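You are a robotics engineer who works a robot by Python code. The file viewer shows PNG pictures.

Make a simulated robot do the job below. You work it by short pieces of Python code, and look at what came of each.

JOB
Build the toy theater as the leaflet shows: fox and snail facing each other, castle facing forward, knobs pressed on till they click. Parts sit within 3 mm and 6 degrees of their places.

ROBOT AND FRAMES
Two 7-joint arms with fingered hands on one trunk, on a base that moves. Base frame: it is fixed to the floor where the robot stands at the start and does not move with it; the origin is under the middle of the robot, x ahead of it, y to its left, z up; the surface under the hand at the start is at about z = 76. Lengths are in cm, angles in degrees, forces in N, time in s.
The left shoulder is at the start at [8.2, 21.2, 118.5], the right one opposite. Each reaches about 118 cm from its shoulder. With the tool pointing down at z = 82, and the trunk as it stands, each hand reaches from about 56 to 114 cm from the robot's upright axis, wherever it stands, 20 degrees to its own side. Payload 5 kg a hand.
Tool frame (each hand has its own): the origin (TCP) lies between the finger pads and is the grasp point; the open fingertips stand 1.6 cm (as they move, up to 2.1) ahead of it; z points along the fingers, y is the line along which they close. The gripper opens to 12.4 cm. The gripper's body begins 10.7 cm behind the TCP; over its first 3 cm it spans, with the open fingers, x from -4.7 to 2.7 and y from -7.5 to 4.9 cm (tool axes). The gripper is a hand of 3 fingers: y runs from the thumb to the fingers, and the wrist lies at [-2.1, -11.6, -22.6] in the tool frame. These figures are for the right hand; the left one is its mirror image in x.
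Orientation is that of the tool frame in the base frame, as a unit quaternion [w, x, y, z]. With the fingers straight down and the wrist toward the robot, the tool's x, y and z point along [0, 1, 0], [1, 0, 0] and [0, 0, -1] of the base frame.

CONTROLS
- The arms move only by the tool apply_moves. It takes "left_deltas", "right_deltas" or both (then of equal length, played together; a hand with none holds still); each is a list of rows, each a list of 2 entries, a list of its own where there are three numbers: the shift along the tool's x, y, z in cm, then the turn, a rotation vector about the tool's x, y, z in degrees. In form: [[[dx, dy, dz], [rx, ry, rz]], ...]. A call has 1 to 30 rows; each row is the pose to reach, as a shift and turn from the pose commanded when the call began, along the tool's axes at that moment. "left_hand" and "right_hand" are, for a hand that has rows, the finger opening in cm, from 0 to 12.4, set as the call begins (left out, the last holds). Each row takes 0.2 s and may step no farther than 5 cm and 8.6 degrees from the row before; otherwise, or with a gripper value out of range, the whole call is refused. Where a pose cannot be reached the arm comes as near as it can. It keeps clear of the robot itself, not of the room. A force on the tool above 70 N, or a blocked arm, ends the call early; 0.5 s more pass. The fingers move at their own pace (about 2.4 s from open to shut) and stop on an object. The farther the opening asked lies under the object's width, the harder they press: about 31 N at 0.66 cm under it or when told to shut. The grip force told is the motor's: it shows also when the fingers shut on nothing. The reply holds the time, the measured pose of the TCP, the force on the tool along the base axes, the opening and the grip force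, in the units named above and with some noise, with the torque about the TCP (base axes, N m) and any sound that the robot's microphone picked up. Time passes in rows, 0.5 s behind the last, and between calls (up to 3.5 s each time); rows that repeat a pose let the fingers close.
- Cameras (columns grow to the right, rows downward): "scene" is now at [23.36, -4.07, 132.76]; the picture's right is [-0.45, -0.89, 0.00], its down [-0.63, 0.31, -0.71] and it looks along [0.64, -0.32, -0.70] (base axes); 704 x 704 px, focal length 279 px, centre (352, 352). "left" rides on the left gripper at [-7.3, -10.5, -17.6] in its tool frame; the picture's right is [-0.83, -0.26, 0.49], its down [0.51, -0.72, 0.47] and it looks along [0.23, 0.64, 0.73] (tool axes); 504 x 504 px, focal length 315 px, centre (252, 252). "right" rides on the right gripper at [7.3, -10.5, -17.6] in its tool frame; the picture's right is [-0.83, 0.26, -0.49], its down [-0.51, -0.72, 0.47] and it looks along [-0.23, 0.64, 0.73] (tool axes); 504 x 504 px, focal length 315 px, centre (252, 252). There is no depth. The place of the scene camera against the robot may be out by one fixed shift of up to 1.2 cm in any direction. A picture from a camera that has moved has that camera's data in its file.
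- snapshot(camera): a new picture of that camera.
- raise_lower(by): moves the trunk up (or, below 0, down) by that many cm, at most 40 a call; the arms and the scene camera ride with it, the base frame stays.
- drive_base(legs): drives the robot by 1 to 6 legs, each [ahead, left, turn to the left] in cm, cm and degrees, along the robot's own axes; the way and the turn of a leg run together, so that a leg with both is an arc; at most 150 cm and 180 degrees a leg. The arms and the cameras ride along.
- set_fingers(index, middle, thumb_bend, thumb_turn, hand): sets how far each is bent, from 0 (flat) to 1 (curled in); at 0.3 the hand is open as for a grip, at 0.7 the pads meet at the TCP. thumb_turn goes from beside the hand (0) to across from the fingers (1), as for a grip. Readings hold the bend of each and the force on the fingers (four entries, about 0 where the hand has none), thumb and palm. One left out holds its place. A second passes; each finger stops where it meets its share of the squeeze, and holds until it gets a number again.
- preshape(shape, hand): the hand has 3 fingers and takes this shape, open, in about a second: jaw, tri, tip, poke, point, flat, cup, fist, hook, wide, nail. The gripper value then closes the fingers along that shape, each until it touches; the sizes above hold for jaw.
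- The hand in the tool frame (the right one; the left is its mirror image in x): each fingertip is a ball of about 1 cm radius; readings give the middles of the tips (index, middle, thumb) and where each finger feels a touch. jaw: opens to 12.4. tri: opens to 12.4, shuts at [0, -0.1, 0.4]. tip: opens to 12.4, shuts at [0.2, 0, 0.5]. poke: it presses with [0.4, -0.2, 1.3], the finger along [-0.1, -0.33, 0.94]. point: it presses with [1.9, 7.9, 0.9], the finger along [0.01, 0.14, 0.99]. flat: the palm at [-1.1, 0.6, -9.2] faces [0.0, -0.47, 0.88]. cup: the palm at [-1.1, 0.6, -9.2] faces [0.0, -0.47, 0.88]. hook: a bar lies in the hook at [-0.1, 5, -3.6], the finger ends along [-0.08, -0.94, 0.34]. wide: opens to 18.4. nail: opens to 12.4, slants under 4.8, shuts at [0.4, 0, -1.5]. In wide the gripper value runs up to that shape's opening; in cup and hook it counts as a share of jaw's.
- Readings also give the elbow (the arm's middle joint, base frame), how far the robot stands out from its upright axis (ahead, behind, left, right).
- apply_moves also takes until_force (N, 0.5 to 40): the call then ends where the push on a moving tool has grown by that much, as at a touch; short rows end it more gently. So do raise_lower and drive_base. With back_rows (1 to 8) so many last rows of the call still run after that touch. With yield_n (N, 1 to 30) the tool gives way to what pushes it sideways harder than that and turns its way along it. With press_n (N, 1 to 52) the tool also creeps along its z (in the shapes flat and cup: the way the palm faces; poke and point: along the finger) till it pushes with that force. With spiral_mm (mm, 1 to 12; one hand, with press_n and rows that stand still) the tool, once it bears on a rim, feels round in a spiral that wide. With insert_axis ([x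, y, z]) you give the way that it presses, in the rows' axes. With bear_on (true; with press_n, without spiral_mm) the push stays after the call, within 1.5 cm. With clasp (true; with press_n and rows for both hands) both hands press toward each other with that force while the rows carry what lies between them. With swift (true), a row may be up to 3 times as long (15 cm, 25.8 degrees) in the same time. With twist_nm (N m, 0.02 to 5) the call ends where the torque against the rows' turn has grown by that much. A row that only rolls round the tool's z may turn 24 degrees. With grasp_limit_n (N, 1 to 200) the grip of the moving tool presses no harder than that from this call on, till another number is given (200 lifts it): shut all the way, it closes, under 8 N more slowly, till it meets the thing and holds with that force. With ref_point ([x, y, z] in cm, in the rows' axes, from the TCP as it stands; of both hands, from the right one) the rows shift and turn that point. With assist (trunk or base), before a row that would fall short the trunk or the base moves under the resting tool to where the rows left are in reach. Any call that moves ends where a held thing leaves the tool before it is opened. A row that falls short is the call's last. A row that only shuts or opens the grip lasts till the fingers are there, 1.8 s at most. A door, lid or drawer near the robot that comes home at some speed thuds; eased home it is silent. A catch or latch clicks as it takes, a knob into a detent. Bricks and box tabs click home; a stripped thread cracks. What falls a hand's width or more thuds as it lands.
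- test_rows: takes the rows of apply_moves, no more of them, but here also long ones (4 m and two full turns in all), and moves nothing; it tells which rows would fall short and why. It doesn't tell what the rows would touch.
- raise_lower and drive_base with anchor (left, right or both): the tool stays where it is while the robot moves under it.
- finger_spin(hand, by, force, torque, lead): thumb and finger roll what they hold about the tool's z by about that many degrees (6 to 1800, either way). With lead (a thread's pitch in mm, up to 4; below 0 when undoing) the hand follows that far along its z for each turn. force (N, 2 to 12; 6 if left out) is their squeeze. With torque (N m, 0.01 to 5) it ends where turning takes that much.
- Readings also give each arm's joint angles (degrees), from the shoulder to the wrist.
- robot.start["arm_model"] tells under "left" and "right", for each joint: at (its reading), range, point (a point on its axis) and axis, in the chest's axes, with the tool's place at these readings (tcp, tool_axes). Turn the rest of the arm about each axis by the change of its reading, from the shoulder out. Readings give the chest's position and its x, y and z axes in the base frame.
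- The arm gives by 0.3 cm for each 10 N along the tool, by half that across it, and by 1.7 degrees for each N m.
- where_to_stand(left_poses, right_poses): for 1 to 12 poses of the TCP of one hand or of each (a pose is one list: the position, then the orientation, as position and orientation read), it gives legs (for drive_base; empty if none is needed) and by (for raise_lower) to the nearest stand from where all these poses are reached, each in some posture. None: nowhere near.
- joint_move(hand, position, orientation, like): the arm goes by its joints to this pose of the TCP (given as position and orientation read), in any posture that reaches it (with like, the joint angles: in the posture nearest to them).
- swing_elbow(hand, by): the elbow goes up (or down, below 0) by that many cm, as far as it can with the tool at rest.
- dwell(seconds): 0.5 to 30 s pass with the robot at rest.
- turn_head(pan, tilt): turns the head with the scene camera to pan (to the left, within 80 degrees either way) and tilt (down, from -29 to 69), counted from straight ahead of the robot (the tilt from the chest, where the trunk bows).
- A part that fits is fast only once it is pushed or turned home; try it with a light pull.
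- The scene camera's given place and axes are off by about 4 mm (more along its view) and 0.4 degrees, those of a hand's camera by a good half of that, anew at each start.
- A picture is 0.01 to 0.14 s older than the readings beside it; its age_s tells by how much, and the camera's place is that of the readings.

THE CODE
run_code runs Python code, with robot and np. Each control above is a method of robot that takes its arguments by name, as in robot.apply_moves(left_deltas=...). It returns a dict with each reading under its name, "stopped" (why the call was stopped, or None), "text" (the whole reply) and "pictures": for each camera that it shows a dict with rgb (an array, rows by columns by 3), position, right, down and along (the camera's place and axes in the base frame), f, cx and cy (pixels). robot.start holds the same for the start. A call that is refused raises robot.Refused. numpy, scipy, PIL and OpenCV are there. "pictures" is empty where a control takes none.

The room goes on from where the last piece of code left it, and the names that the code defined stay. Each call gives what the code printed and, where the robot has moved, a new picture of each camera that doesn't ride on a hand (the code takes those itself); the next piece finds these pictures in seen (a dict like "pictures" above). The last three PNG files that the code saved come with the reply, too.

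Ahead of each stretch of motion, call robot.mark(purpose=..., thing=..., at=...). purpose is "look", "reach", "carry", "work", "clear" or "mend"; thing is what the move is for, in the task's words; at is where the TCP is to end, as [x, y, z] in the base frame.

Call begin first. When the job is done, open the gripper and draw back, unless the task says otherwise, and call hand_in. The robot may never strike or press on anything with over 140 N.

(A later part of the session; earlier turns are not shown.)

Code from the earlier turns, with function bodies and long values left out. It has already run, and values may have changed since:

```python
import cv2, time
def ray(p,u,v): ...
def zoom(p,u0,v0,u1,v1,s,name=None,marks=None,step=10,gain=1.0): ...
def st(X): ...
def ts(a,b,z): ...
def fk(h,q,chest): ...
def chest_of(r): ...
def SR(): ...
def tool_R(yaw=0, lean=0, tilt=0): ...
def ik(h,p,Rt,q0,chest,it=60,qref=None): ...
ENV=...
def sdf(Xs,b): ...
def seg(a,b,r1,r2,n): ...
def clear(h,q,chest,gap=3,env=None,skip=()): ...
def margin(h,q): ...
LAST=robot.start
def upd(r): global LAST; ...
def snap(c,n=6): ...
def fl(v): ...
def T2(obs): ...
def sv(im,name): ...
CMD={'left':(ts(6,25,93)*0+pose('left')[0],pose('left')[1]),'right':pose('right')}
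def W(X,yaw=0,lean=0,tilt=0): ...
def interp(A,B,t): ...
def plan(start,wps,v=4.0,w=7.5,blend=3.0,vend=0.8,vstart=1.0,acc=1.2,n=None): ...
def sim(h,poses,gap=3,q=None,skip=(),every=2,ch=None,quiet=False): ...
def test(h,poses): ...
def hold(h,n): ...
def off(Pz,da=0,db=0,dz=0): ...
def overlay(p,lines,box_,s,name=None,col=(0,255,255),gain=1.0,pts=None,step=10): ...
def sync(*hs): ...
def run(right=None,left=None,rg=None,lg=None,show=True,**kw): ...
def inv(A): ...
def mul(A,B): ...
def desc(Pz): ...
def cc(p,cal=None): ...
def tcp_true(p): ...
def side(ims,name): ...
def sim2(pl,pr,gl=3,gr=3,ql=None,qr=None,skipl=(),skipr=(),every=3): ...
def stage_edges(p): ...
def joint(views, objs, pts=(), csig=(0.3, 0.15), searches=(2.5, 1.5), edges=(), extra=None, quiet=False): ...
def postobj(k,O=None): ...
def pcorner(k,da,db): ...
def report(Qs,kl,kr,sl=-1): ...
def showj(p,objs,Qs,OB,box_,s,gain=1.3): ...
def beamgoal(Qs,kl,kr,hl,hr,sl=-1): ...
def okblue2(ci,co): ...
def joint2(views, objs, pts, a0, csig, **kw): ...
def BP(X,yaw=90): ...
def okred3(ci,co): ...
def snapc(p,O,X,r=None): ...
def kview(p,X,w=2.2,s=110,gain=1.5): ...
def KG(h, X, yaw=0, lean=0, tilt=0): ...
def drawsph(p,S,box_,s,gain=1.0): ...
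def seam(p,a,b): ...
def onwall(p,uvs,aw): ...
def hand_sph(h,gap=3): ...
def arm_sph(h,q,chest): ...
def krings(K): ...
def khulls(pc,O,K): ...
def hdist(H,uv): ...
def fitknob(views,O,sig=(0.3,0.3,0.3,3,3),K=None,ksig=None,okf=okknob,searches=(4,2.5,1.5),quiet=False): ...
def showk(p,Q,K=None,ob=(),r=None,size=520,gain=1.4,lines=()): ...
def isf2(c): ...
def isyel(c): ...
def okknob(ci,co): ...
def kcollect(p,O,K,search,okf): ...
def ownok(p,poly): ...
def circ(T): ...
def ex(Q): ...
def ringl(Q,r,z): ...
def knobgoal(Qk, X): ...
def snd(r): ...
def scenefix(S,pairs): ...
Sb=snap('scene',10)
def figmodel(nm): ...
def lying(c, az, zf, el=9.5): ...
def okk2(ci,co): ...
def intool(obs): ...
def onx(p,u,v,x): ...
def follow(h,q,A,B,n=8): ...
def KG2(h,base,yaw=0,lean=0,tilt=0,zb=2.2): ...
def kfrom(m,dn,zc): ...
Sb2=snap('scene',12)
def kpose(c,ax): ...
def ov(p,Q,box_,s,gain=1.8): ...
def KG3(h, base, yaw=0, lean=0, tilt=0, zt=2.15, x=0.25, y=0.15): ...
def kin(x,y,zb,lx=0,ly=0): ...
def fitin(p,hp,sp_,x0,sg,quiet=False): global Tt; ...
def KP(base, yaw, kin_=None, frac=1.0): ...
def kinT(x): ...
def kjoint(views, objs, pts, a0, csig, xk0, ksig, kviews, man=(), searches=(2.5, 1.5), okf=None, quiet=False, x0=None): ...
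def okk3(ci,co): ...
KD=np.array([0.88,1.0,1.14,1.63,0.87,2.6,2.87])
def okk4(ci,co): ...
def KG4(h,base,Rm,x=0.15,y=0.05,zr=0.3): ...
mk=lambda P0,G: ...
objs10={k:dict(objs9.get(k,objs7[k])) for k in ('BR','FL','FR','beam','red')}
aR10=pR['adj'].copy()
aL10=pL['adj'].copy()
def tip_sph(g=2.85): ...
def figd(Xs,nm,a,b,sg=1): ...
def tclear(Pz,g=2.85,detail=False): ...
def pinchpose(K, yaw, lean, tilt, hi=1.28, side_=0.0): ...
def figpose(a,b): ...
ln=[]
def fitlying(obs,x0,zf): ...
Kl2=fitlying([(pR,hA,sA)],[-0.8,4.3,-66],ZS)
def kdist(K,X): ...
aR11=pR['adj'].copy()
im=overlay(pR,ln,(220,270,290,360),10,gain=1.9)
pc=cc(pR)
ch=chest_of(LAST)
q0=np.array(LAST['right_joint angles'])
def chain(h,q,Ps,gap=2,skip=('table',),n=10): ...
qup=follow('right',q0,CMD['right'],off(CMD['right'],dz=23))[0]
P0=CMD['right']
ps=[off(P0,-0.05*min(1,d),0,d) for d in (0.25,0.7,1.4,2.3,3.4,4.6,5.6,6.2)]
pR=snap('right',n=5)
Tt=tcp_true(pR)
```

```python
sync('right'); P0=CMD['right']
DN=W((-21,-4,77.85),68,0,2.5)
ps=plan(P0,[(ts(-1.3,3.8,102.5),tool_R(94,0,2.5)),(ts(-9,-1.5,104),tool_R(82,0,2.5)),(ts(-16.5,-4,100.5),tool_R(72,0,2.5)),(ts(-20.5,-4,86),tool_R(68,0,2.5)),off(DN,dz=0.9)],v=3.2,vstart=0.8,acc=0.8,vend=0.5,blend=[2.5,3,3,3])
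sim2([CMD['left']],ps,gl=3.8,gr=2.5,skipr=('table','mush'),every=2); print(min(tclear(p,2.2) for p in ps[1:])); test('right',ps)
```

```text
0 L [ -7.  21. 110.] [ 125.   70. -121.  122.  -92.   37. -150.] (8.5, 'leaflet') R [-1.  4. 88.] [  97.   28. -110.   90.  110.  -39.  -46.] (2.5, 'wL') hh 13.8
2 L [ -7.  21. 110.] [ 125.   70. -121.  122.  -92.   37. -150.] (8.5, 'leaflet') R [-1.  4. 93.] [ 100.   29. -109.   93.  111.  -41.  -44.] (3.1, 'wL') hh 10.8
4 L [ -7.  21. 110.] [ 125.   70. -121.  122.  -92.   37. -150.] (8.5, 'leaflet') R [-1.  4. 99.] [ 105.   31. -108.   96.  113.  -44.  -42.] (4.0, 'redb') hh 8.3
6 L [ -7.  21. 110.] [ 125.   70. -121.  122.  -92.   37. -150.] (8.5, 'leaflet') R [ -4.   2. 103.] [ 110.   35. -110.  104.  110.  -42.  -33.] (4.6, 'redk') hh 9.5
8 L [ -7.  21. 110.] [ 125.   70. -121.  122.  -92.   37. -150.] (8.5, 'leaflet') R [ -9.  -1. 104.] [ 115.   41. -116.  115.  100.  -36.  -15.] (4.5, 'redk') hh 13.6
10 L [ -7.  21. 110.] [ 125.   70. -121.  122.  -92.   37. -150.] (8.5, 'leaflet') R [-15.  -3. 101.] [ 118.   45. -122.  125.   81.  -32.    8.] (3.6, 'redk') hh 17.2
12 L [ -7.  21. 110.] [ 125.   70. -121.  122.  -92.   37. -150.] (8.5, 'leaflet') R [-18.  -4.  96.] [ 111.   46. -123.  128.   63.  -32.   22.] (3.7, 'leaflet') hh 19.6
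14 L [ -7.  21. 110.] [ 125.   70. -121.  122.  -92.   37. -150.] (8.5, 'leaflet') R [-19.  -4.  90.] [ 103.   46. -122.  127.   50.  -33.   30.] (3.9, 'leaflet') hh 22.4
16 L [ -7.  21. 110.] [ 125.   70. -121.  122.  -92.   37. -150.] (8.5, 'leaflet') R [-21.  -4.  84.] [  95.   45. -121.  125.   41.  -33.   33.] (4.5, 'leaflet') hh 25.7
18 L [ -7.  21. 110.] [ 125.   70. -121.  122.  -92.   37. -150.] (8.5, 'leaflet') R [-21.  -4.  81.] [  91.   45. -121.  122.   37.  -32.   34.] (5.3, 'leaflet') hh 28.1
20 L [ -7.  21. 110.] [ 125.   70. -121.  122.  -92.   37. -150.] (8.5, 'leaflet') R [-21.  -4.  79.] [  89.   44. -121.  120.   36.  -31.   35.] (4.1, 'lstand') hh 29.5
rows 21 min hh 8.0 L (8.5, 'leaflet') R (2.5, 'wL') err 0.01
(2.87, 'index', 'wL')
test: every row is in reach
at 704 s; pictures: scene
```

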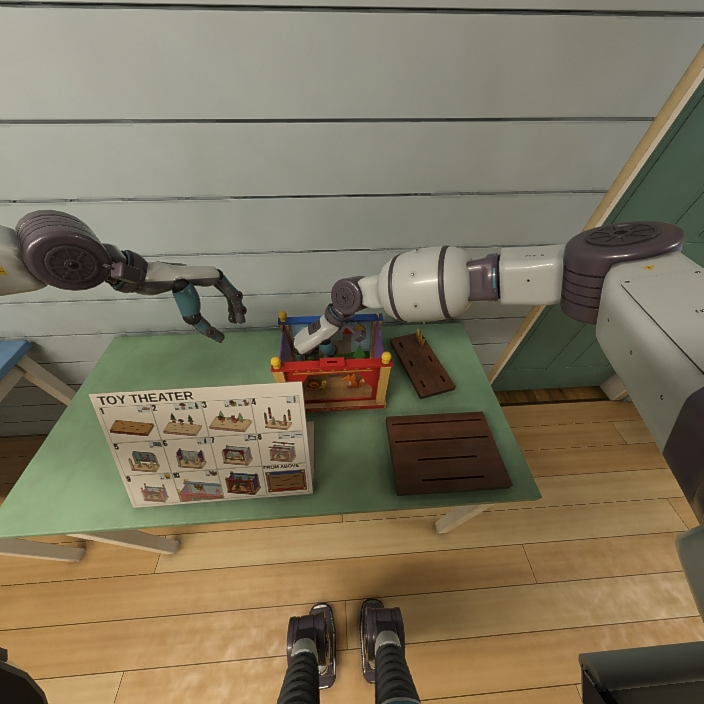

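```python
r=run(right=ps)
if not r['stopped'] and LAST.get('right_touch'):
    P0=CMD['right']; z=st(P0[0])[2]
    r=run(right=[off(P0,dz=-d) for d in np.arange(0.2,z-77.45,0.17)],until_force=1.6)
pR=snap('right',n=4); sv(zoom(pR,200,260,310,380,7,gain=1.5,step=10),'j.png')
```

```text
right at [-15.43  -3.28 100.49] err [ 5.57  0.72 21.74] rot [0.32 0.1  5.37]
t 707.3 stopped: stopped in row 13 (right hand): the held thing left the tool; the commanded pose is now the measured one
  * heard thud
  * stopped in row 13 (right hand) the held thing left the tool; the commanded pose is now the measured one
  right F [-0.11 -0.34 -0.5 ] T [-0.01  0.02  0.01] gap 1.06 grip 0.0 [0.0, 0.1, 0.0, 0.1, 0.0, 0.1] tips [[0.26, 1.53, 0.51], [-1.34, -0.35, -5.71], [-0.04, -1.59, 0.31]] touch None
     q [116.9, 44.8, -122.9, 126.1, 77.4, -31.2, 11.4] [(3.9, 'redk'), (20.7, 'kFR')]
at 708 s; pictures: scene, j.png
```

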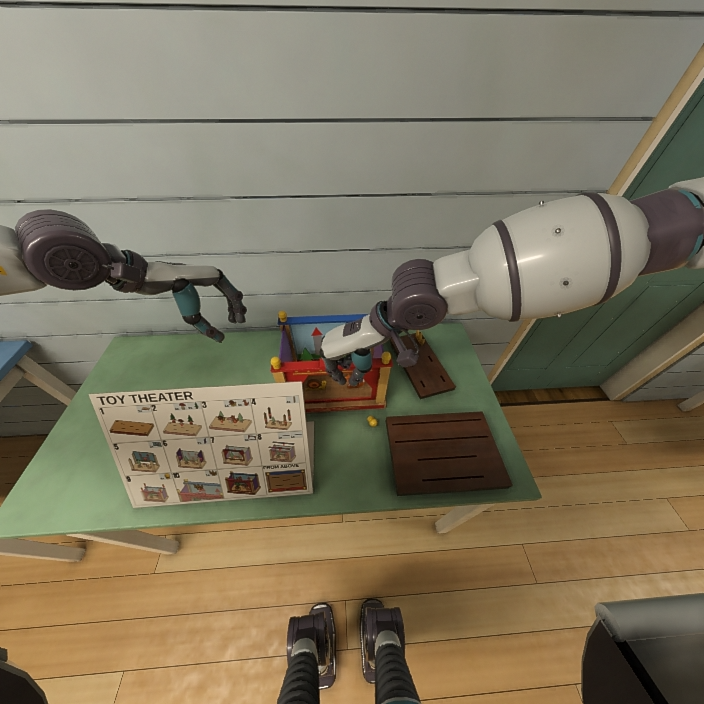

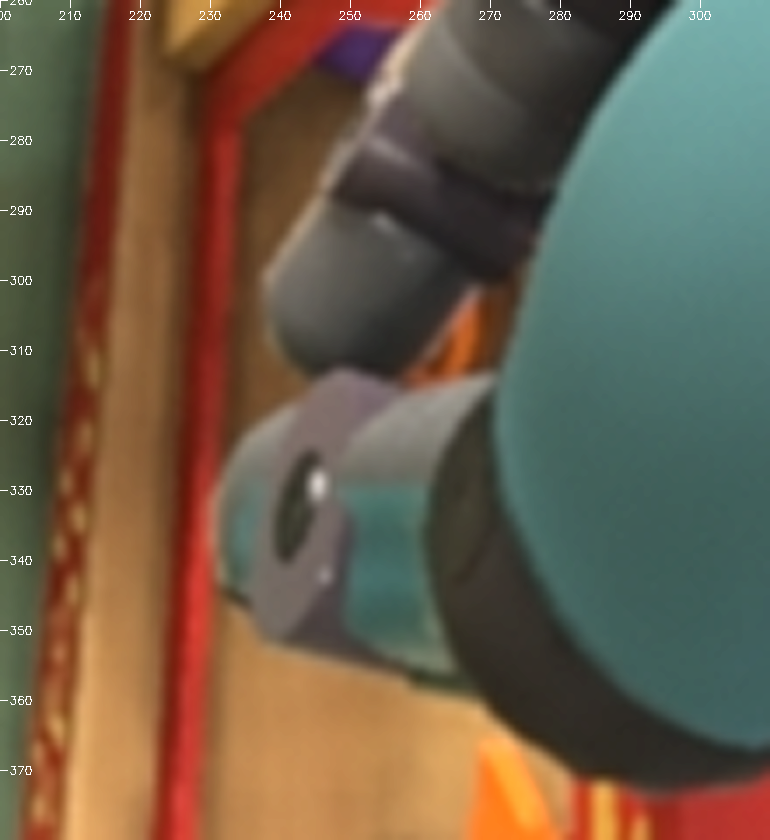

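```python
pS0=snap('scene',n=2); r=upd(robot.dwell(seconds=1.5)); pS=snap('scene',n=8); pR=snap('right'); pL=snap('left')
side([zoom(pS0,350,400,400,450,12,gain=1.3,step=10),zoom(pS,350,400,400,450,12,gain=1.3,step=10)],'j.png')
side([cv2.resize(pL['rgb'],None,fx=1.7,fy=1.7,interpolation=cv2.INTER_CUBIC),cv2.resize(pR['rgb'],None,fx=1.7,fy=1.7,interpolation=cv2.INTER_CUBIC)],'l.png')
```

```text
at 717 s; pictures: scene, j.png, l.png
```

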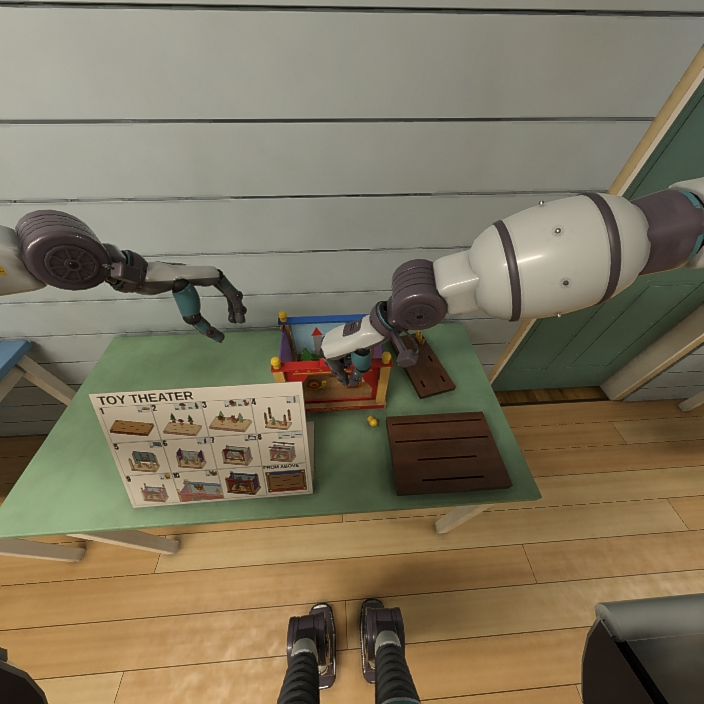

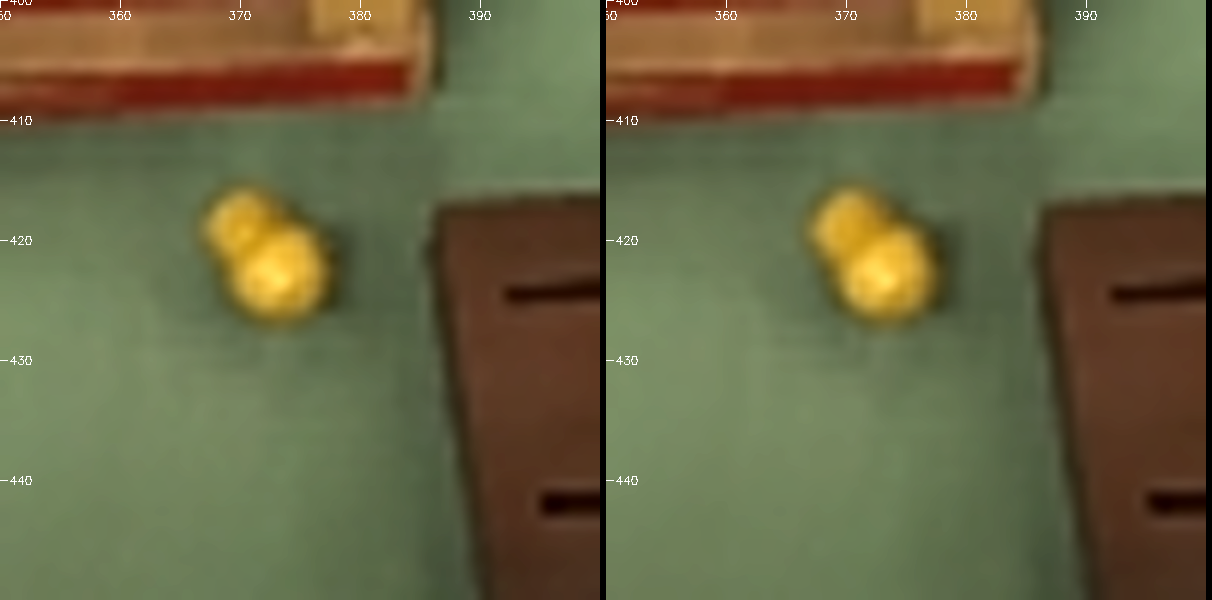

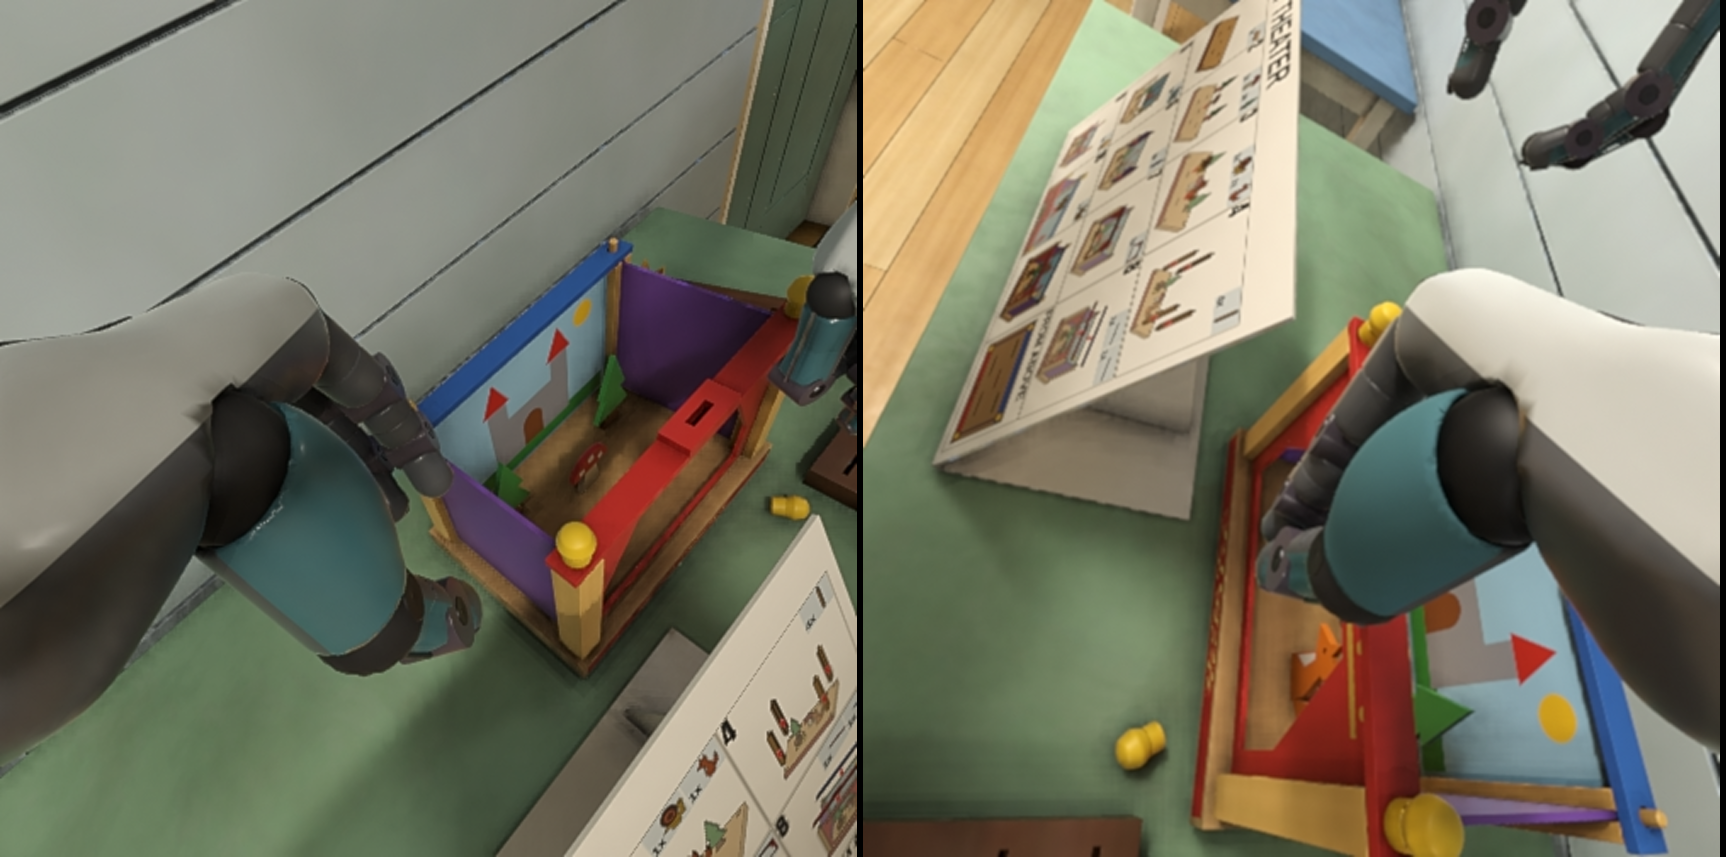

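```python
objs12={k:dict(objs10[k]) for k in ('FL','FR','BR','beam','red')}
Q12,OB=joint2([pR,pL],objs12,[],[aR10*0.5,aL10],csig=(0.2,0.12),searches=(5,3,1.5),edges=())
print(T2([(pR,161.5,440),(pL,469,298.5)]),T2([(pR,175,429),(pL,455,297.5)]))
side([zoom(pR,135,410,190,465,14,gain=1.3,step=5),zoom(pL,440,275,490,325,15,gain=1.5,step=5)],'j.png')
```

```text
edges [('r', 'FL', 24), ('r', 'FR', 41), ('r', 'BR', 26), ('r', 'beam', 40), ('r', 'red', 63), ('l', 'FL', 13), ('l', 'FR', 11), ('l', 'BR', 2), ('l', 'beam', 32), ('l', 'red', 90)]
pts 
right adj [-0.22  0.09  0.15] [ 0.05 -0.09 -0.12]
left adj [-0.01  0.05  0.06] [ 0.03 -0.04  0.  ]
(array([-14.76, -10.62,  77.38]), np.float64(1.3)) (array([-13.25,  -9.51,  77.29]), np.float64(0.4))
at 717 s; pictures: j.png
```

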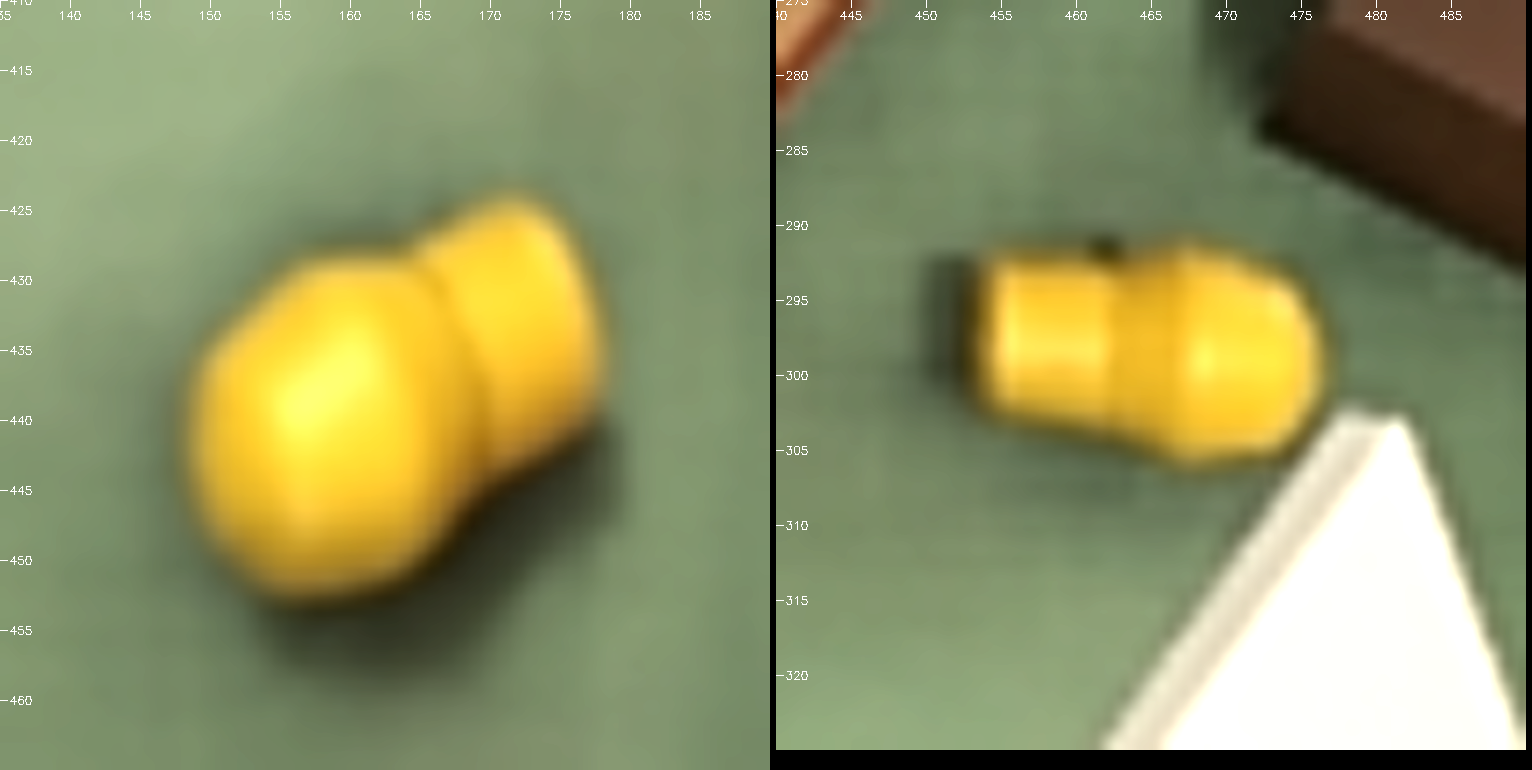

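```python
aR12=pR['adj'].copy(); aL12=pL['adj'].copy()
K0=lying((-14.6,-10.5),-144,76.0,el=9)
Kf,_,ob=fitknob([pR,pL],K0,sig=(0.4,0.4,0.4,10,10),okf=okk4,searches=(5,3,2,1.2))
z=SR().T@Kf[1][:,2]; print('az',np.degrees(np.arctan2(z[1],z[0])),'el',np.degrees(np.arcsin(z[2])))
side([showk(pR,Kf,ob=ob,size=600,gain=1.1),showk(pL,Kf,ob=ob,size=600)],'j.png')
def neckpose(K,th,side_,s=0.85,h=None,g=1.8,slope=1.5):
    # pinch across the neck; side_=+1: head toward tool -x, -1: toward tool +x; th: slant of the hand toward the head
    ax=K[1][:,2]; hd=ax*[1,1,0]; hd/=np.linalg.norm(hd); w=np.cross([0,0,1],hd)*side_; w=w*np.cos(np.radians(slope))-np.array([0,0,np.sin(np.radians(slope))])
    ti,tt=np.array([0.22,g,0.52]),np.array([-0.02,-g-0.08,0.35]); p=(ti-tt)/np.linalg.norm(ti-tt)
    zz=-(hd*np.sin(np.radians(th))+np.array([0,0,np.cos(np.radians(th))])); zz-=w*(zz@w); zz/=np.linalg.norm(zz)
    zt=np.array([0,0,1.])-p*p[2]; zt/=np.linalg.norm(zt)
    Rm=np.stack([np.cross(w,zz),w,zz],1)@np.stack([np.cross(p,zt),p,zt],1).T
    c=K[0]+ax*s
    if h is not None: c[2]=h
    return (c-Rm@((ti+tt)/2+[0,0.04,0]),Rm)
def tclear2(Pz,g=2.4,skip=()):
    out=[]
    for k,H in tip_sph(g).items():
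        X=st(H[:,:3]@Pz[1].T+Pz[0])
        for n in ENV:
            if n not in skip and not (n=='table' and k in('index','thumb')): out.append((round(float((sdf(X,ENV[n])-H[:,3]).min()),2),k,n))
    out.sort(); return out[:3]
sync(); ch=chest_of(LAST); q0=np.array(LAST['right_joint angles'])
for sd in (-1,1):
    for th in (30,40,50,58):
        G=neckpose(Kf,th,sd,h=77.15)
        o=chain('right',q0,[CMD['right'],(G[0]+SR()@[-4,0,9],G[1]),G],skip=('table','prack','stage'))
        print(sd,th,st(G[0]),o,tclear2(G),clear('right',np.array(o[0][-1],float),ch,3)[1])
```

```text
knob n [[14, 17], [12, 16]] rms 0.23 base [-13.19  -9.82  76.82] ridge [-14.69 -10.61  77.04] lean(a,b) [-50.2 -26.5] sd [0.02 0.04 0.02 2.41 1.02] 
az -152.18319041076148 el 7.456756729255252
-1 30 [-14.05 -10.29  77.58] ([[113, 48, -146, 123, 21, 3, 1], [101, 44, -140, 109, 20, 7, -2]], 0, np.float64(0.03), 1, (2.5, 'pFR')) [(-0.37, 'thumb', 'prack'), (1.74, 'thumb', 'stage'), (2.34, 'thumb', 'pFR')] (8.0, 'redb')
-1 40 [-14.11 -10.32  77.55] ([[102, 57, -135, 124, 33, 1, -26], [91, 51, -130, 110, 32, 7, -28]], 1, np.float64(0.0), 12, (2.4, 'pFR')) [(-0.74, 'thumb', 'prack'), (1.72, 'thumb', 'stage'), (2.32, 'thumb', 'pFR')] (11.2, 'redb')
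-1 50 [-14.17 -10.35  77.51] ([[84, 64, -117, 124, 10, 2, -18], [73, 58, -110, 110, 10, 7, -21]], 2, np.float64(0.0), 13, (2.4, 'pFR')) [(-1.11, 'thumb', 'prack'), (1.71, 'thumb', 'stage'), (2.31, 'thumb', 'pFR')] (9.9, 'prack')
-1 58 [-14.21 -10.38  77.47] ([[63, 67, -96, 123, -8, 5, -11], [54, 59, -90, 109, -7, 11, -15]], 2, np.float64(0.01), 12, (2.4, 'pFR')) [(-1.29, 'thumb', 'prack'), (0.03, 'cam', 'prack'), (1.69, 'thumb', 'stage')] (7.0, 'prack')
1 30 [-14.22 -10.34  77.48] ([[63, 40, -97, 132, 7, -114, 165], [61, 38, -99, 119, 4, -103, 166]], 33, np.float64(0.01), 1, (1.9, 'redb')) [(0.01, 'index', 'prack'), (0.08, 'middle', 'prack'), (1.76, 'index', 'stage')] (9.2, 'leaflet')
1 40 [-14.26 -10.36  77.42] ([[46, 42, -84, 132, -13, -109, 158], [44, 40, -85, 119, -14, -98, 162]], 32, np.float64(0.01), 5, (1.9, 'redb')) [(-0.6, 'middle', 'prack'), (-0.4, 'index', 'prack'), (1.91, 'index', 'stage')] (9.9, 'prack')
1 50 [-14.3  -10.38  77.35] ([[36, 43, -79, 132, -27, -102, 160], [36, 40, -80, 118, -28, -92, 165]], 30, np.float64(0.01), 6, (2.0, 'redb')) [(-1.34, 'middle', 'prack'), (-0.81, 'index', 'prack'), (1.24, 'middle', 'table')] (8.2, 'prack')
1 58 [-14.32 -10.39  77.3 ] ([[27, 42, -73, 130, -38, -94, 162], [27, 39, -73, 116, -39, -85, 169]], 29, np.float64(0.01), 3, (2.1, 'redb')) [(-1.92, 'middle', 'prack'), (-1.11, 'index', 'prack'), (0.62, 'middle', 'table')] (7.0, 'table')
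at 719 s; pictures: j.png
```

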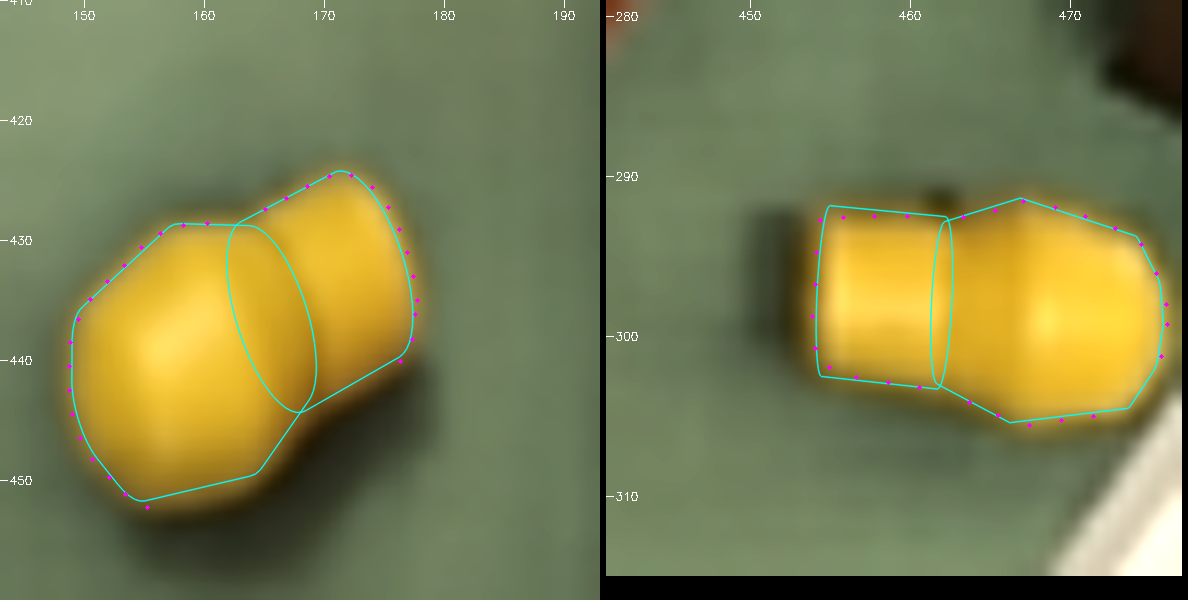

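```python
b=ENV['prack']; cs=[ts(*(b[0]+b[2]@(b[1]*np.array(s)))) for s in ((1,-0.6,1),(1,1,1),(0.3,1,1))]; cb=[ts(*(b[0]+b[2]@(b[1]*np.array(s)))) for s in ((1,1,1),(1,1,-1),(0.3,1,-1))]
pS['adj']=Sb['adj']
side([overlay(pR,[cs,cb],(60,440,220,504),5,gain=1.5),overlay(pL,[cs,cb],(444,240,504,310),8,gain=1.8),overlay(pS,[cs,cb],(360,395,420,470),7,gain=1.5)],'j.png')
```

```text
at 719 s; pictures: j.png
```

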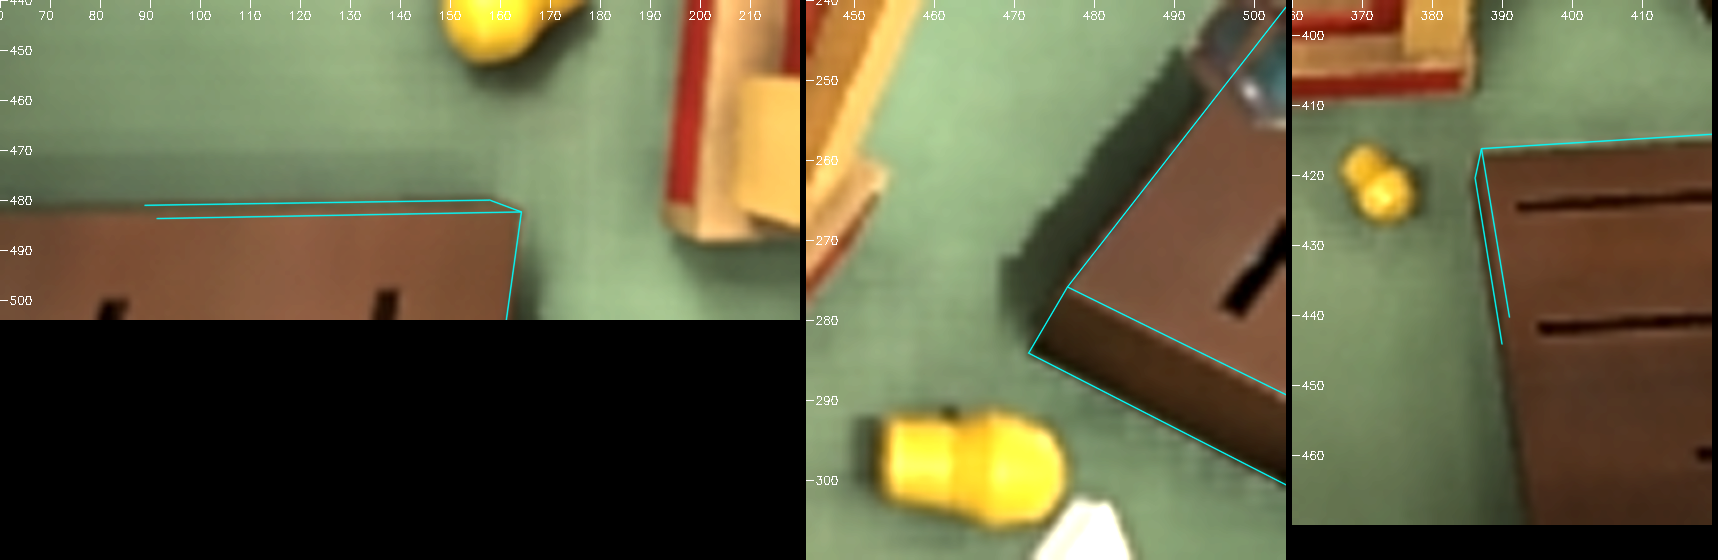

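```python
def nullscan(h,Pz,q,step=4,n=45):
    out=[]
    for sg in (1,-1):
        qq=q.copy(); nv0=None
        for i in range(n):
            pc,Rc,pts,axs=fk(h,qq,ch); J=np.r_[np.cross(axs,pc-pts).T,20*axs.T]; nv=np.linalg.svd(J)[2][-1]
            nv=nv*(sg*np.sign(nv[0]) if nv0 is None else np.sign(nv@nv0)); nv0=nv
            qq,e=ik(h,*Pz,qq+nv*step*2,ch)
            if e>0.05 or margin(h,qq)<2: break
            if i%3==0: out.append((round(fk(h,qq,ch)[2][3][2]),np.round(qq).astype(int).tolist(),clear(h,qq,ch,3)[1]))
    return sorted(out)
for th in (0,10,18,24):
    G=neckpose(Kf,th,-1,h=77.15); print('th',th,tclear2(G,2.2))
    q,e=ik('right',*G,np.array([95,38,-125,108,100,-15,-70.]),ch); print(np.round(q),e)
    if th in(18,):
        for x in nullscan('right',G,q): print('    ',x)
for th in (18,24):
    G=neckpose(Kf,th,1,h=77.15); print('side+ th',th,tclear2(G,2.2))
    q,e=ik('right',*G,np.array([61,38,-99,119,4,-103,166.]),ch); print(np.round(q),e)
    for x in nullscan('right',G,q): print('    ',x)
```

```text
th 0 [(-2.24, 'palm', 'pFR'), (-0.92, 'palm', 'redb'), (-0.29, 'palm', 'pros')]
[  92.   41. -120.   98.  122.  -39.  -85.] 0.0003274352125193579
th 10 [(0.38, 'thumb', 'prack'), (0.48, 'palm', 'pFR'), (0.88, 'palm', 'redb')]
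[  90.   46. -119.  103.  117.  -31.  -88.] 0.0035991381424417828
th 18 [(0.09, 'thumb', 'prack'), (1.67, 'thumb', 'stage'), (2.22, 'thumb', 'pFR')]
[  88.   49. -118.  106.  113.  -25.  -92.] 0.00019615760327531103
     (88, [17, -1, 3, 106, 44, -109, -108], (5.1, 'kFR'))
     (89, [18, 12, -7, 106, 56, -99, -100], (5.3, 'kFR'))
     (92, [21, 24, -19, 106, 65, -87, -93], (5.4, 'kFR'))
     (97, [27, 35, -32, 106, 73, -75, -88], (5.5, 'kFR'))
     (102, [36, 44, -47, 106, 81, -63, -85], (5.6, 'kFR'))
     (108, [47, 49, -63, 106, 87, -53, -84], (5.6, 'kFR'))
     (113, [60, 52, -80, 106, 93, -44, -84], (5.6, 'kFR'))
     (118, [73, 52, -97, 106, 100, -35, -86], (5.6, 'kFR'))
     (123, [85, 50, -113, 106, 110, -27, -90], (5.5, 'kFR'))
     (126, [91, 48, -122, 106, 118, -22, -95], (5.4, 'kFR'))
     (130, [98, 44, -132, 106, 133, -17, -106], (5.1, 'kFR'))
     (132, [103, 41, -139, 106, 150, -14, -121], (4.9, 'kFR'))
th 24 [(-0.13, 'thumb', 'prack'), (1.81, 'thumb', 'stage'), (2.39, 'thumb', 'pFR')]
[  86.   51. -116.  108.  112.  -20.  -96.] 0.000352500522227774
side+ th 18 [(0.5, 'index', 'prack'), (0.78, 'middle', 'prack'), (1.61, 'index', 'stage')]
[  63.   35.  -97.  117.   16. -107.  158.] 0.0060055251284149595
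     (87, [8, 6, -29, 117, -36, -95, 95], (5.7, 'leaflet'))
     (88, [2, -7, -19, 117, -44, -85, 83], (5.4, 'leaflet'))
     (89, [15, 17, -39, 117, -27, -102, 107], (5.9, 'leaflet'))
     (91, [-2, -21, -10, 117, -51, -74, 73], (5.3, 'leaflet'))
     (92, [24, 25, -51, 117, -17, -107, 119], (6.3, 'leaflet'))
     (96, [35, 31, -64, 117, -7, -109, 131], (6.6, 'leaflet'))
     (101, [47, 35, -78, 117, 3, -110, 143], (6.8, 'leaflet'))
     (106, [59, 36, -92, 117, 13, -108, 154], (6.4, 'leaflet'))
     (110, [67, 35, -101, 117, 19, -106, 162], (6.2, 'leaflet'))
side+ th 24 [(0.27, 'index', 'prack'), (0.45, 'middle', 'prack'), (1.73, 'index', 'stage')]
[  62.   37.  -98.  118.   10. -105.  162.] 0.0005162555872713499
     (88, [-1, -6, -18, 118, -43, -79, 87], (6.9, 'leaflet'))
     (88, [5, 7, -28, 118, -37, -88, 99], (7.2, 'leaflet'))
     (89, [12, 18, -39, 118, -29, -96, 111], (7.4, 'leaflet'))
     (92, [-4, -20, -9, 118, -48, -67, 76], (6.8, 'leaflet'))
     (92, [22, 27, -51, 118, -20, -102, 123], (7.8, 'leaflet'))
     (96, [33, 33, -65, 118, -11, -105, 135], (8.1, 'leaflet'))
     (101, [45, 36, -79, 118, -2, -106, 147], (8.2, 'leaflet'))
     (106, [58, 37, -93, 118, 7, -106, 158], (7.9, 'leaflet'))
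     (110, [66, 36, -103, 118, 13, -104, 166], (7.7, 'leaflet'))
at 719 s; pictures: none, as the robot has not moved
```

```python
Tt=tcp_true(pR); r=robot.snapshot(camera='right'); print(LAST['right_fingertips'],LAST['right_bend'])
H=tip_sph(0.9); S=np.vstack([np.c_[H[k][:,:3]@Tt[1].T+Tt[0],H[k][:,3]] for k in ('middle',)])
side([drawsph(pL,S,np.array((434,130,504,270)),6,gain=1.6),drawsph(pS,S,np.array((310,320,390,400)),10,gain=1.6),zoom(pS,310,320,390,400,10,gain=1.8)],'j.png')
print([k for k in ('Lg','Lv','Lw','Lx','Lk','Lq','Rv','Rx','Rk','Rc','Sa','S6','Sb','Sb2') if k in globals()])
sv(zoom(Sb2,230,230,330,330,9,gain=1.5),'z.png'); print(Sb2.get('adj'))
```

```text
[[0.32, 0.66, 0.61], [-1.3, -0.4, -6.36], [0.0, -0.94, 0.37]] [0.67, 0.97, 0.7, 1.0]
['Lg', 'Lv', 'Lw', 'Lx', 'Lk', 'Lq', 'Rv', 'Rx', 'Rk', 'Rc', 'Sa', 'S6', 'Sb', 'Sb2']
[ 0.13 -0.57  0.   -0.32 -0.   -0.  ]
at 721 s; pictures: z.png
```

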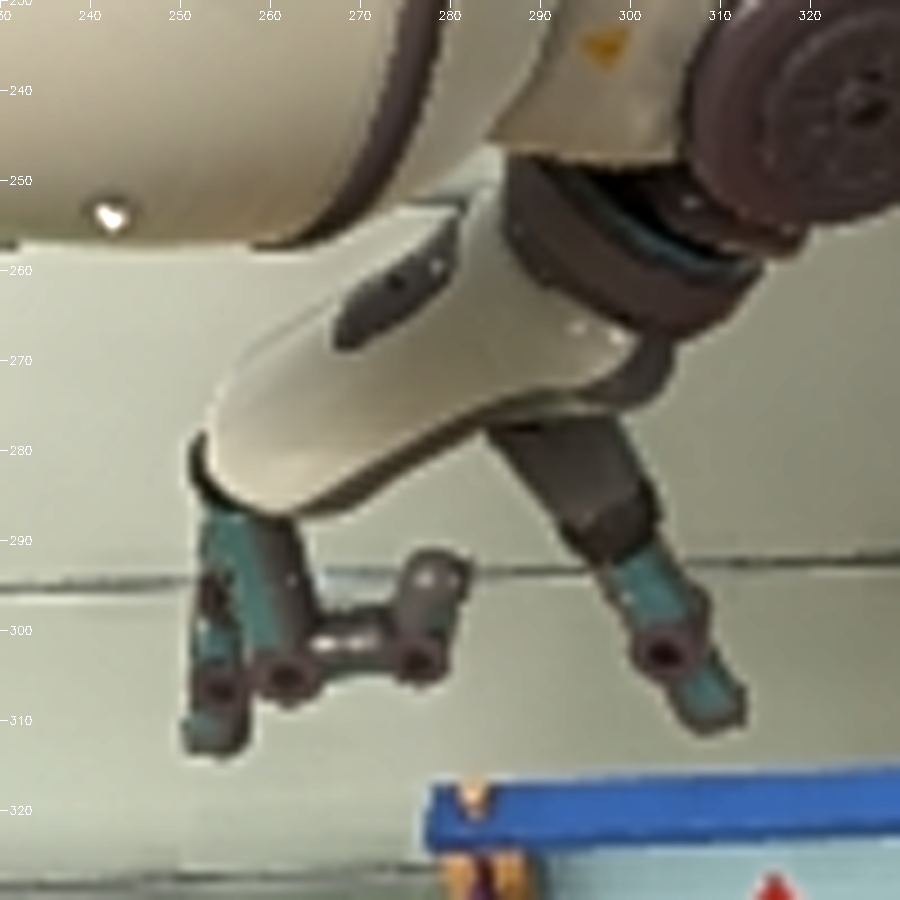

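```python
TLo=W((8.47,13.08,100.64),92); pc=cc(Sb2)
def onplane(u,v,x):
    o=(pc['position']-TLo[0])@TLo[1]; d=ray(pc,u,v)@TLo[1]; return (o+d*(x-o[0])/d[0]).round(2)
print('mid PIP',onplane(262,305.3,2.55),'DIP',onplane(276.5,303.5,2.4),'tip',onplane(278,294.5,1.3),'thumb tip',onplane(309,308,0),'index tip',onplane(254.3,310.3,0))
side([drawsph(pL,S,np.array((434,130,504,270)),6,gain=1.6),drawsph(pS,S,np.array((310,320,390,400)),10,gain=1.6)],'j.png')
```

```text
mid PIP [ 2.55  3.93 -3.33] DIP [ 2.4   0.32 -3.49] tip [ 1.3  -0.35 -5.4 ] thumb tip [ 0.   -7.36  0.71] index tip [0.   7.06 0.28]
at 721 s; pictures: j.png
```

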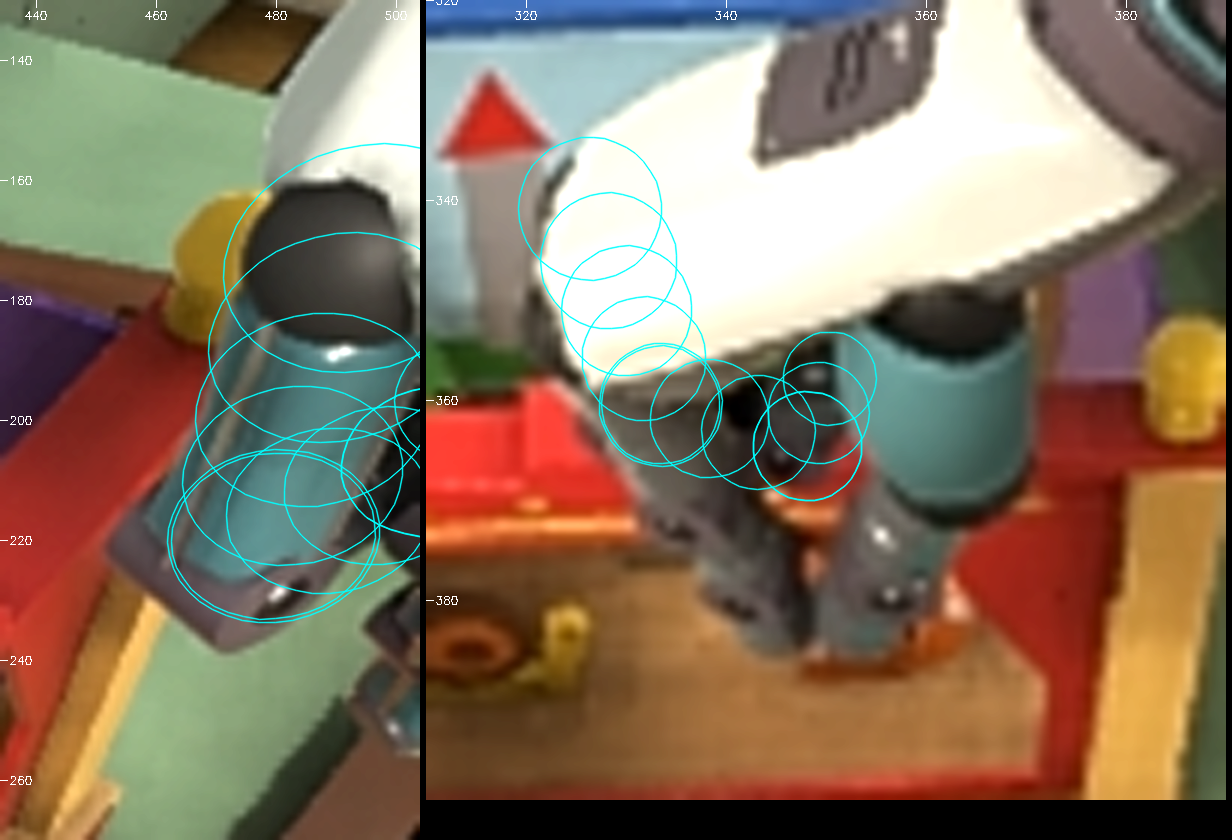

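```python
def tip_sph(g=2.85):
    dip=[0.35,g+1.05,-0.75]; pip=[0.7,0.45*g+3.4,-3.95]; ip=[0,-0.9*g-1.55,-1.87]; mp=[0,-0.4*g-2.7,-5.5]
    return {'index':np.vstack([seg([0.2,g,0.55],dip,0.95,1.15,3),seg(dip,pip,1.1,1.25,4),seg(pip,[1.2,3.7,-9.4],1.2,1.4,5)]),
       'thumb':np.vstack([seg([0,-g,0.42],ip,1.08,1.35,4),seg(ip,mp,1.3,1.55,4),seg([0,-2.9-0.2*g,-7],[-0.3,-2.6,-10],2.1,2.0,3)]),
       'middle':np.vstack([seg([-1.3,-0.4,-5.6],[-1.4,0.3,-3.5],0.95,1.4,3),seg([-1.4,0.3,-3.5],[-1.5,3.9,-3.5],1.4,1.5,4),seg([-1.5,3.9,-3.5],[-1.4,4.3,-9.6],1.3,1.4,5)]),
       'palm':np.vstack([seg([-0.3,3,-10.3],[-1.2,-3.5,-14],2.8,3.3,5),seg([-1.2,-3.5,-14],[-2.1,-8.3,-18.2],3.3,3.2,3)]),
       'cam':np.vstack([seg([0,-8,-17],[7.3,-10.5,-17.8],1.0,0.9,5),np.array([[7.5,-11.1,-18.3,1.8]])]),
       'wrist':seg([-3.8,-11.6,-22.6],[-0.4,-11.6,-22.6],4.2,4.2,3)}
sync(); ch=chest_of(LAST); q0=np.array(LAST['right_joint angles'])
G=neckpose(Kf,15,-1,h=77.1); G=(G[0]+G[1]@[0,0.08,0]*[1,1,0],G[1]); print(desc(G),tclear2(G,2.45))
P0=CMD['right']; HG=off(G,dz=2.6)
pa=plan(P0,[(ts(-16,-7,97),tool_R(105,-4,0)),(ts(-15,-10,89),G[1]),HG],v=3.0,w=7.0,vstart=0.6,acc=0.8,vend=0.5,blend=[3,2.5])
qh=sim('right',pa,gap=3,skip=('table',),every=1); print(min(tclear2(p,2.45)[0] for p in pa)); test('right',pa)
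qg=follow('right',qh,HG,G)[0]
KH=mul(inv(G),(Kf[0]+[0,0,0.1],Kf[1])); print('knob in hand',KH[0],KH[1][:,2])
def standpose(spot,z,yaw,th=59):
    # the same pinch, hand slanted th toward tool -x, pinch line level
    hd=SR()@np.array([np.cos(np.radians(yaw-90)),np.sin(np.radians(yaw-90)),0]); Kx=(np.zeros(3),np.stack([np.cross([0,0,1],hd),[0,0,1],hd],1))
    Pz=neckpose(Kx,th,1,s=0); return (Pz[0]+ts(spot[0],spot[1],z),Pz[1])
for yaw in (60,40,20,0):
    F=standpose((-18.7,-18.5),78.4+1.2,yaw); Kq=mul(F,KH)
    o=chain('right',qg,[G,off(G,-1,0,4.5),off(F,dz=2),F],skip=('table','prack','stage'),n=14)
    print(yaw,o,tclear2(F,1.8,skip=())[:3],'knob base',st(Kq[0]),'tilt',np.degrees(np.arccos(Kq[1][2,2])).round(1),clear('right',np.array(o[0][-1],float),ch,3)[1])
```

```text
(array([-13.98, -10.16,  77.55]), array([-35.34, 161.9 ,   7.51])) [(0.15, 'thumb', 'prack'), (1.51, 'thumb', 'stage'), (1.72, 'palm', 'pFR')]
    0 [-15.46  -3.71 100.19] [ 117.   45. -123.  126.   80.  -30.    6.] 0.0 [(3.5, 'redk'), (20.4, 'kFR')]
    1 [-15.54  -4.15  99.76] [ 117.   45. -124.  125.   85.  -29.   -2.] 0.0 [(3.5, 'redk'), (19.7, 'kFR')]
    2 [-15.64  -4.78  99.15] [ 117.   46. -125.  124.   92.  -29.  -15.] 0.0 [(3.6, 'redk'), (18.8, 'kFR')]
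    3 [-15.76  -5.52  98.43] [ 115.   47. -123.  122.  100.  -30.  -29.] 0.0 [(3.9, 'redk'), (17.8, 'kFR')]
    4 [-15.88  -6.27  97.7 ] [ 113.   48. -121.  121.  106.  -33.  -42.] 0.0 [(4.3, 'redb'), (16.9, 'kFR')]
    5 [-15.86  -7.21  96.21] [ 109.   49. -120.  120.  109.  -35.  -54.] 0.0 [(4.5, 'redb'), (15.4, 'kFR')]
    6 [-15.57  -8.29  93.57] [ 106.   50. -119.  118.  109.  -34.  -63.] 0.0 [(4.1, 'kFR'), (13.2, 'kFR')]
    7 [-15.23  -9.29  90.87] [ 102.   52. -118.  117.  110.  -33.  -72.] 0.0 [(3.7, 'pFR'), (11.3, 'kFR')]
    8 [-14.9   -9.93  88.1 ] [  98.   52. -117.  115.  110.  -32.  -79.] 0.0 [(2.9, 'kFR'), (9.7, 'kFR')]
    9 [-14.61 -10.06  85.63] [  96.   51. -117.  113.  111.  -31.  -82.] 0.0 [(2.5, 'kFR'), (8.2, 'kFR')]
    10 [-14.38 -10.1   83.59] [  94.   51. -117.  111.  111.  -30.  -84.] 0.0 [(2.2, 'kFR'), (7.0, 'kFR')]
    11 [-14.19 -10.13  82.  ] [  92.   50. -117.  109.  112.  -29.  -85.] 0.0 [(1.8, 'redb'), (6.2, 'kFR')]
    12 [-14.06 -10.15  80.85] [  91.   49. -117.  108.  112.  -29.  -86.] 0.0 [(1.6, 'redb'), (5.5, 'kFR')]
    13 [-13.98 -10.16  80.15] [  90.   49. -117.  107.  112.  -29.  -87.] 0.01 [(1.5, 'redb'), (5.2, 'kFR')]
sim right 14 rows hand (1.5, 'redb', 13) arm (5.2, 'kFR', 13) err 0.01 margin 18 q [  90.   49. -117.  107.  112.  -29.  -87.]
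(1.51, 'palm', 'redb')
test: every row is in reach
knob in hand [-0.67 -0.04  0.82] [ 0.92 -0.05 -0.38]
60 ([[93, 50, -118, 110, 111, -29, -84], [81, 53, -114, 86, 161, -54, -51], [79, 52, -114, 84, 161, -55, -53]], 28, np.float64(0.0), 3, (-0.3, 'pFR')) [(0.15, 'thumb', 'prack'), (0.17, 'index', 'prack'), (0.28, 'middle', 'prack')] knob base [-18.7  -18.61  78.75] tilt 8.6 (7.2, 'prack')
40 ([[93, 50, -118, 110, 111, -29, -84], [71, 63, -103, 96, 163, -37, -48], [68, 61, -101, 93, 163, -38, -49]], 28, np.float64(0.0), 1, (0.5, 'pFR')) [(0.15, 'thumb', 'prack'), (0.17, 'index', 'prack'), (0.26, 'middle', 'prack')] knob base [-18.74 -18.61  78.75] tilt 8.6 (6.6, 'prack')
20 ([[93, 50, -118, 110, 111, -29, -84], [47, 69, -79, 105, 163, -19, -45], [44, 67, -77, 103, 163, -20, -46]], 19, np.float64(0.0), 1, (1.1, 'pFR')) [(0.14, 'middle', 'prack'), (0.15, 'thumb', 'prack'), (0.17, 'index', 'prack')] knob base [-18.77 -18.59  78.75] tilt 8.6 (6.5, 'prack')
0 ([[93, 50, -118, 110, 111, -29, -84], [15, 67, -48, 114, 163, 0, -45], [14, 65, -47, 112, 162, -1, -46]], 0, np.float64(0.0), 1, (1.7, 'pFR')) [(0.13, 'middle', 'prack'), (0.15, 'thumb', 'prack'), (0.17, 'index', 'prack')] knob base [-18.8  -18.56  78.75] tilt 8.6 (6.9, 'prack')
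at 725 s; pictures: scene
```

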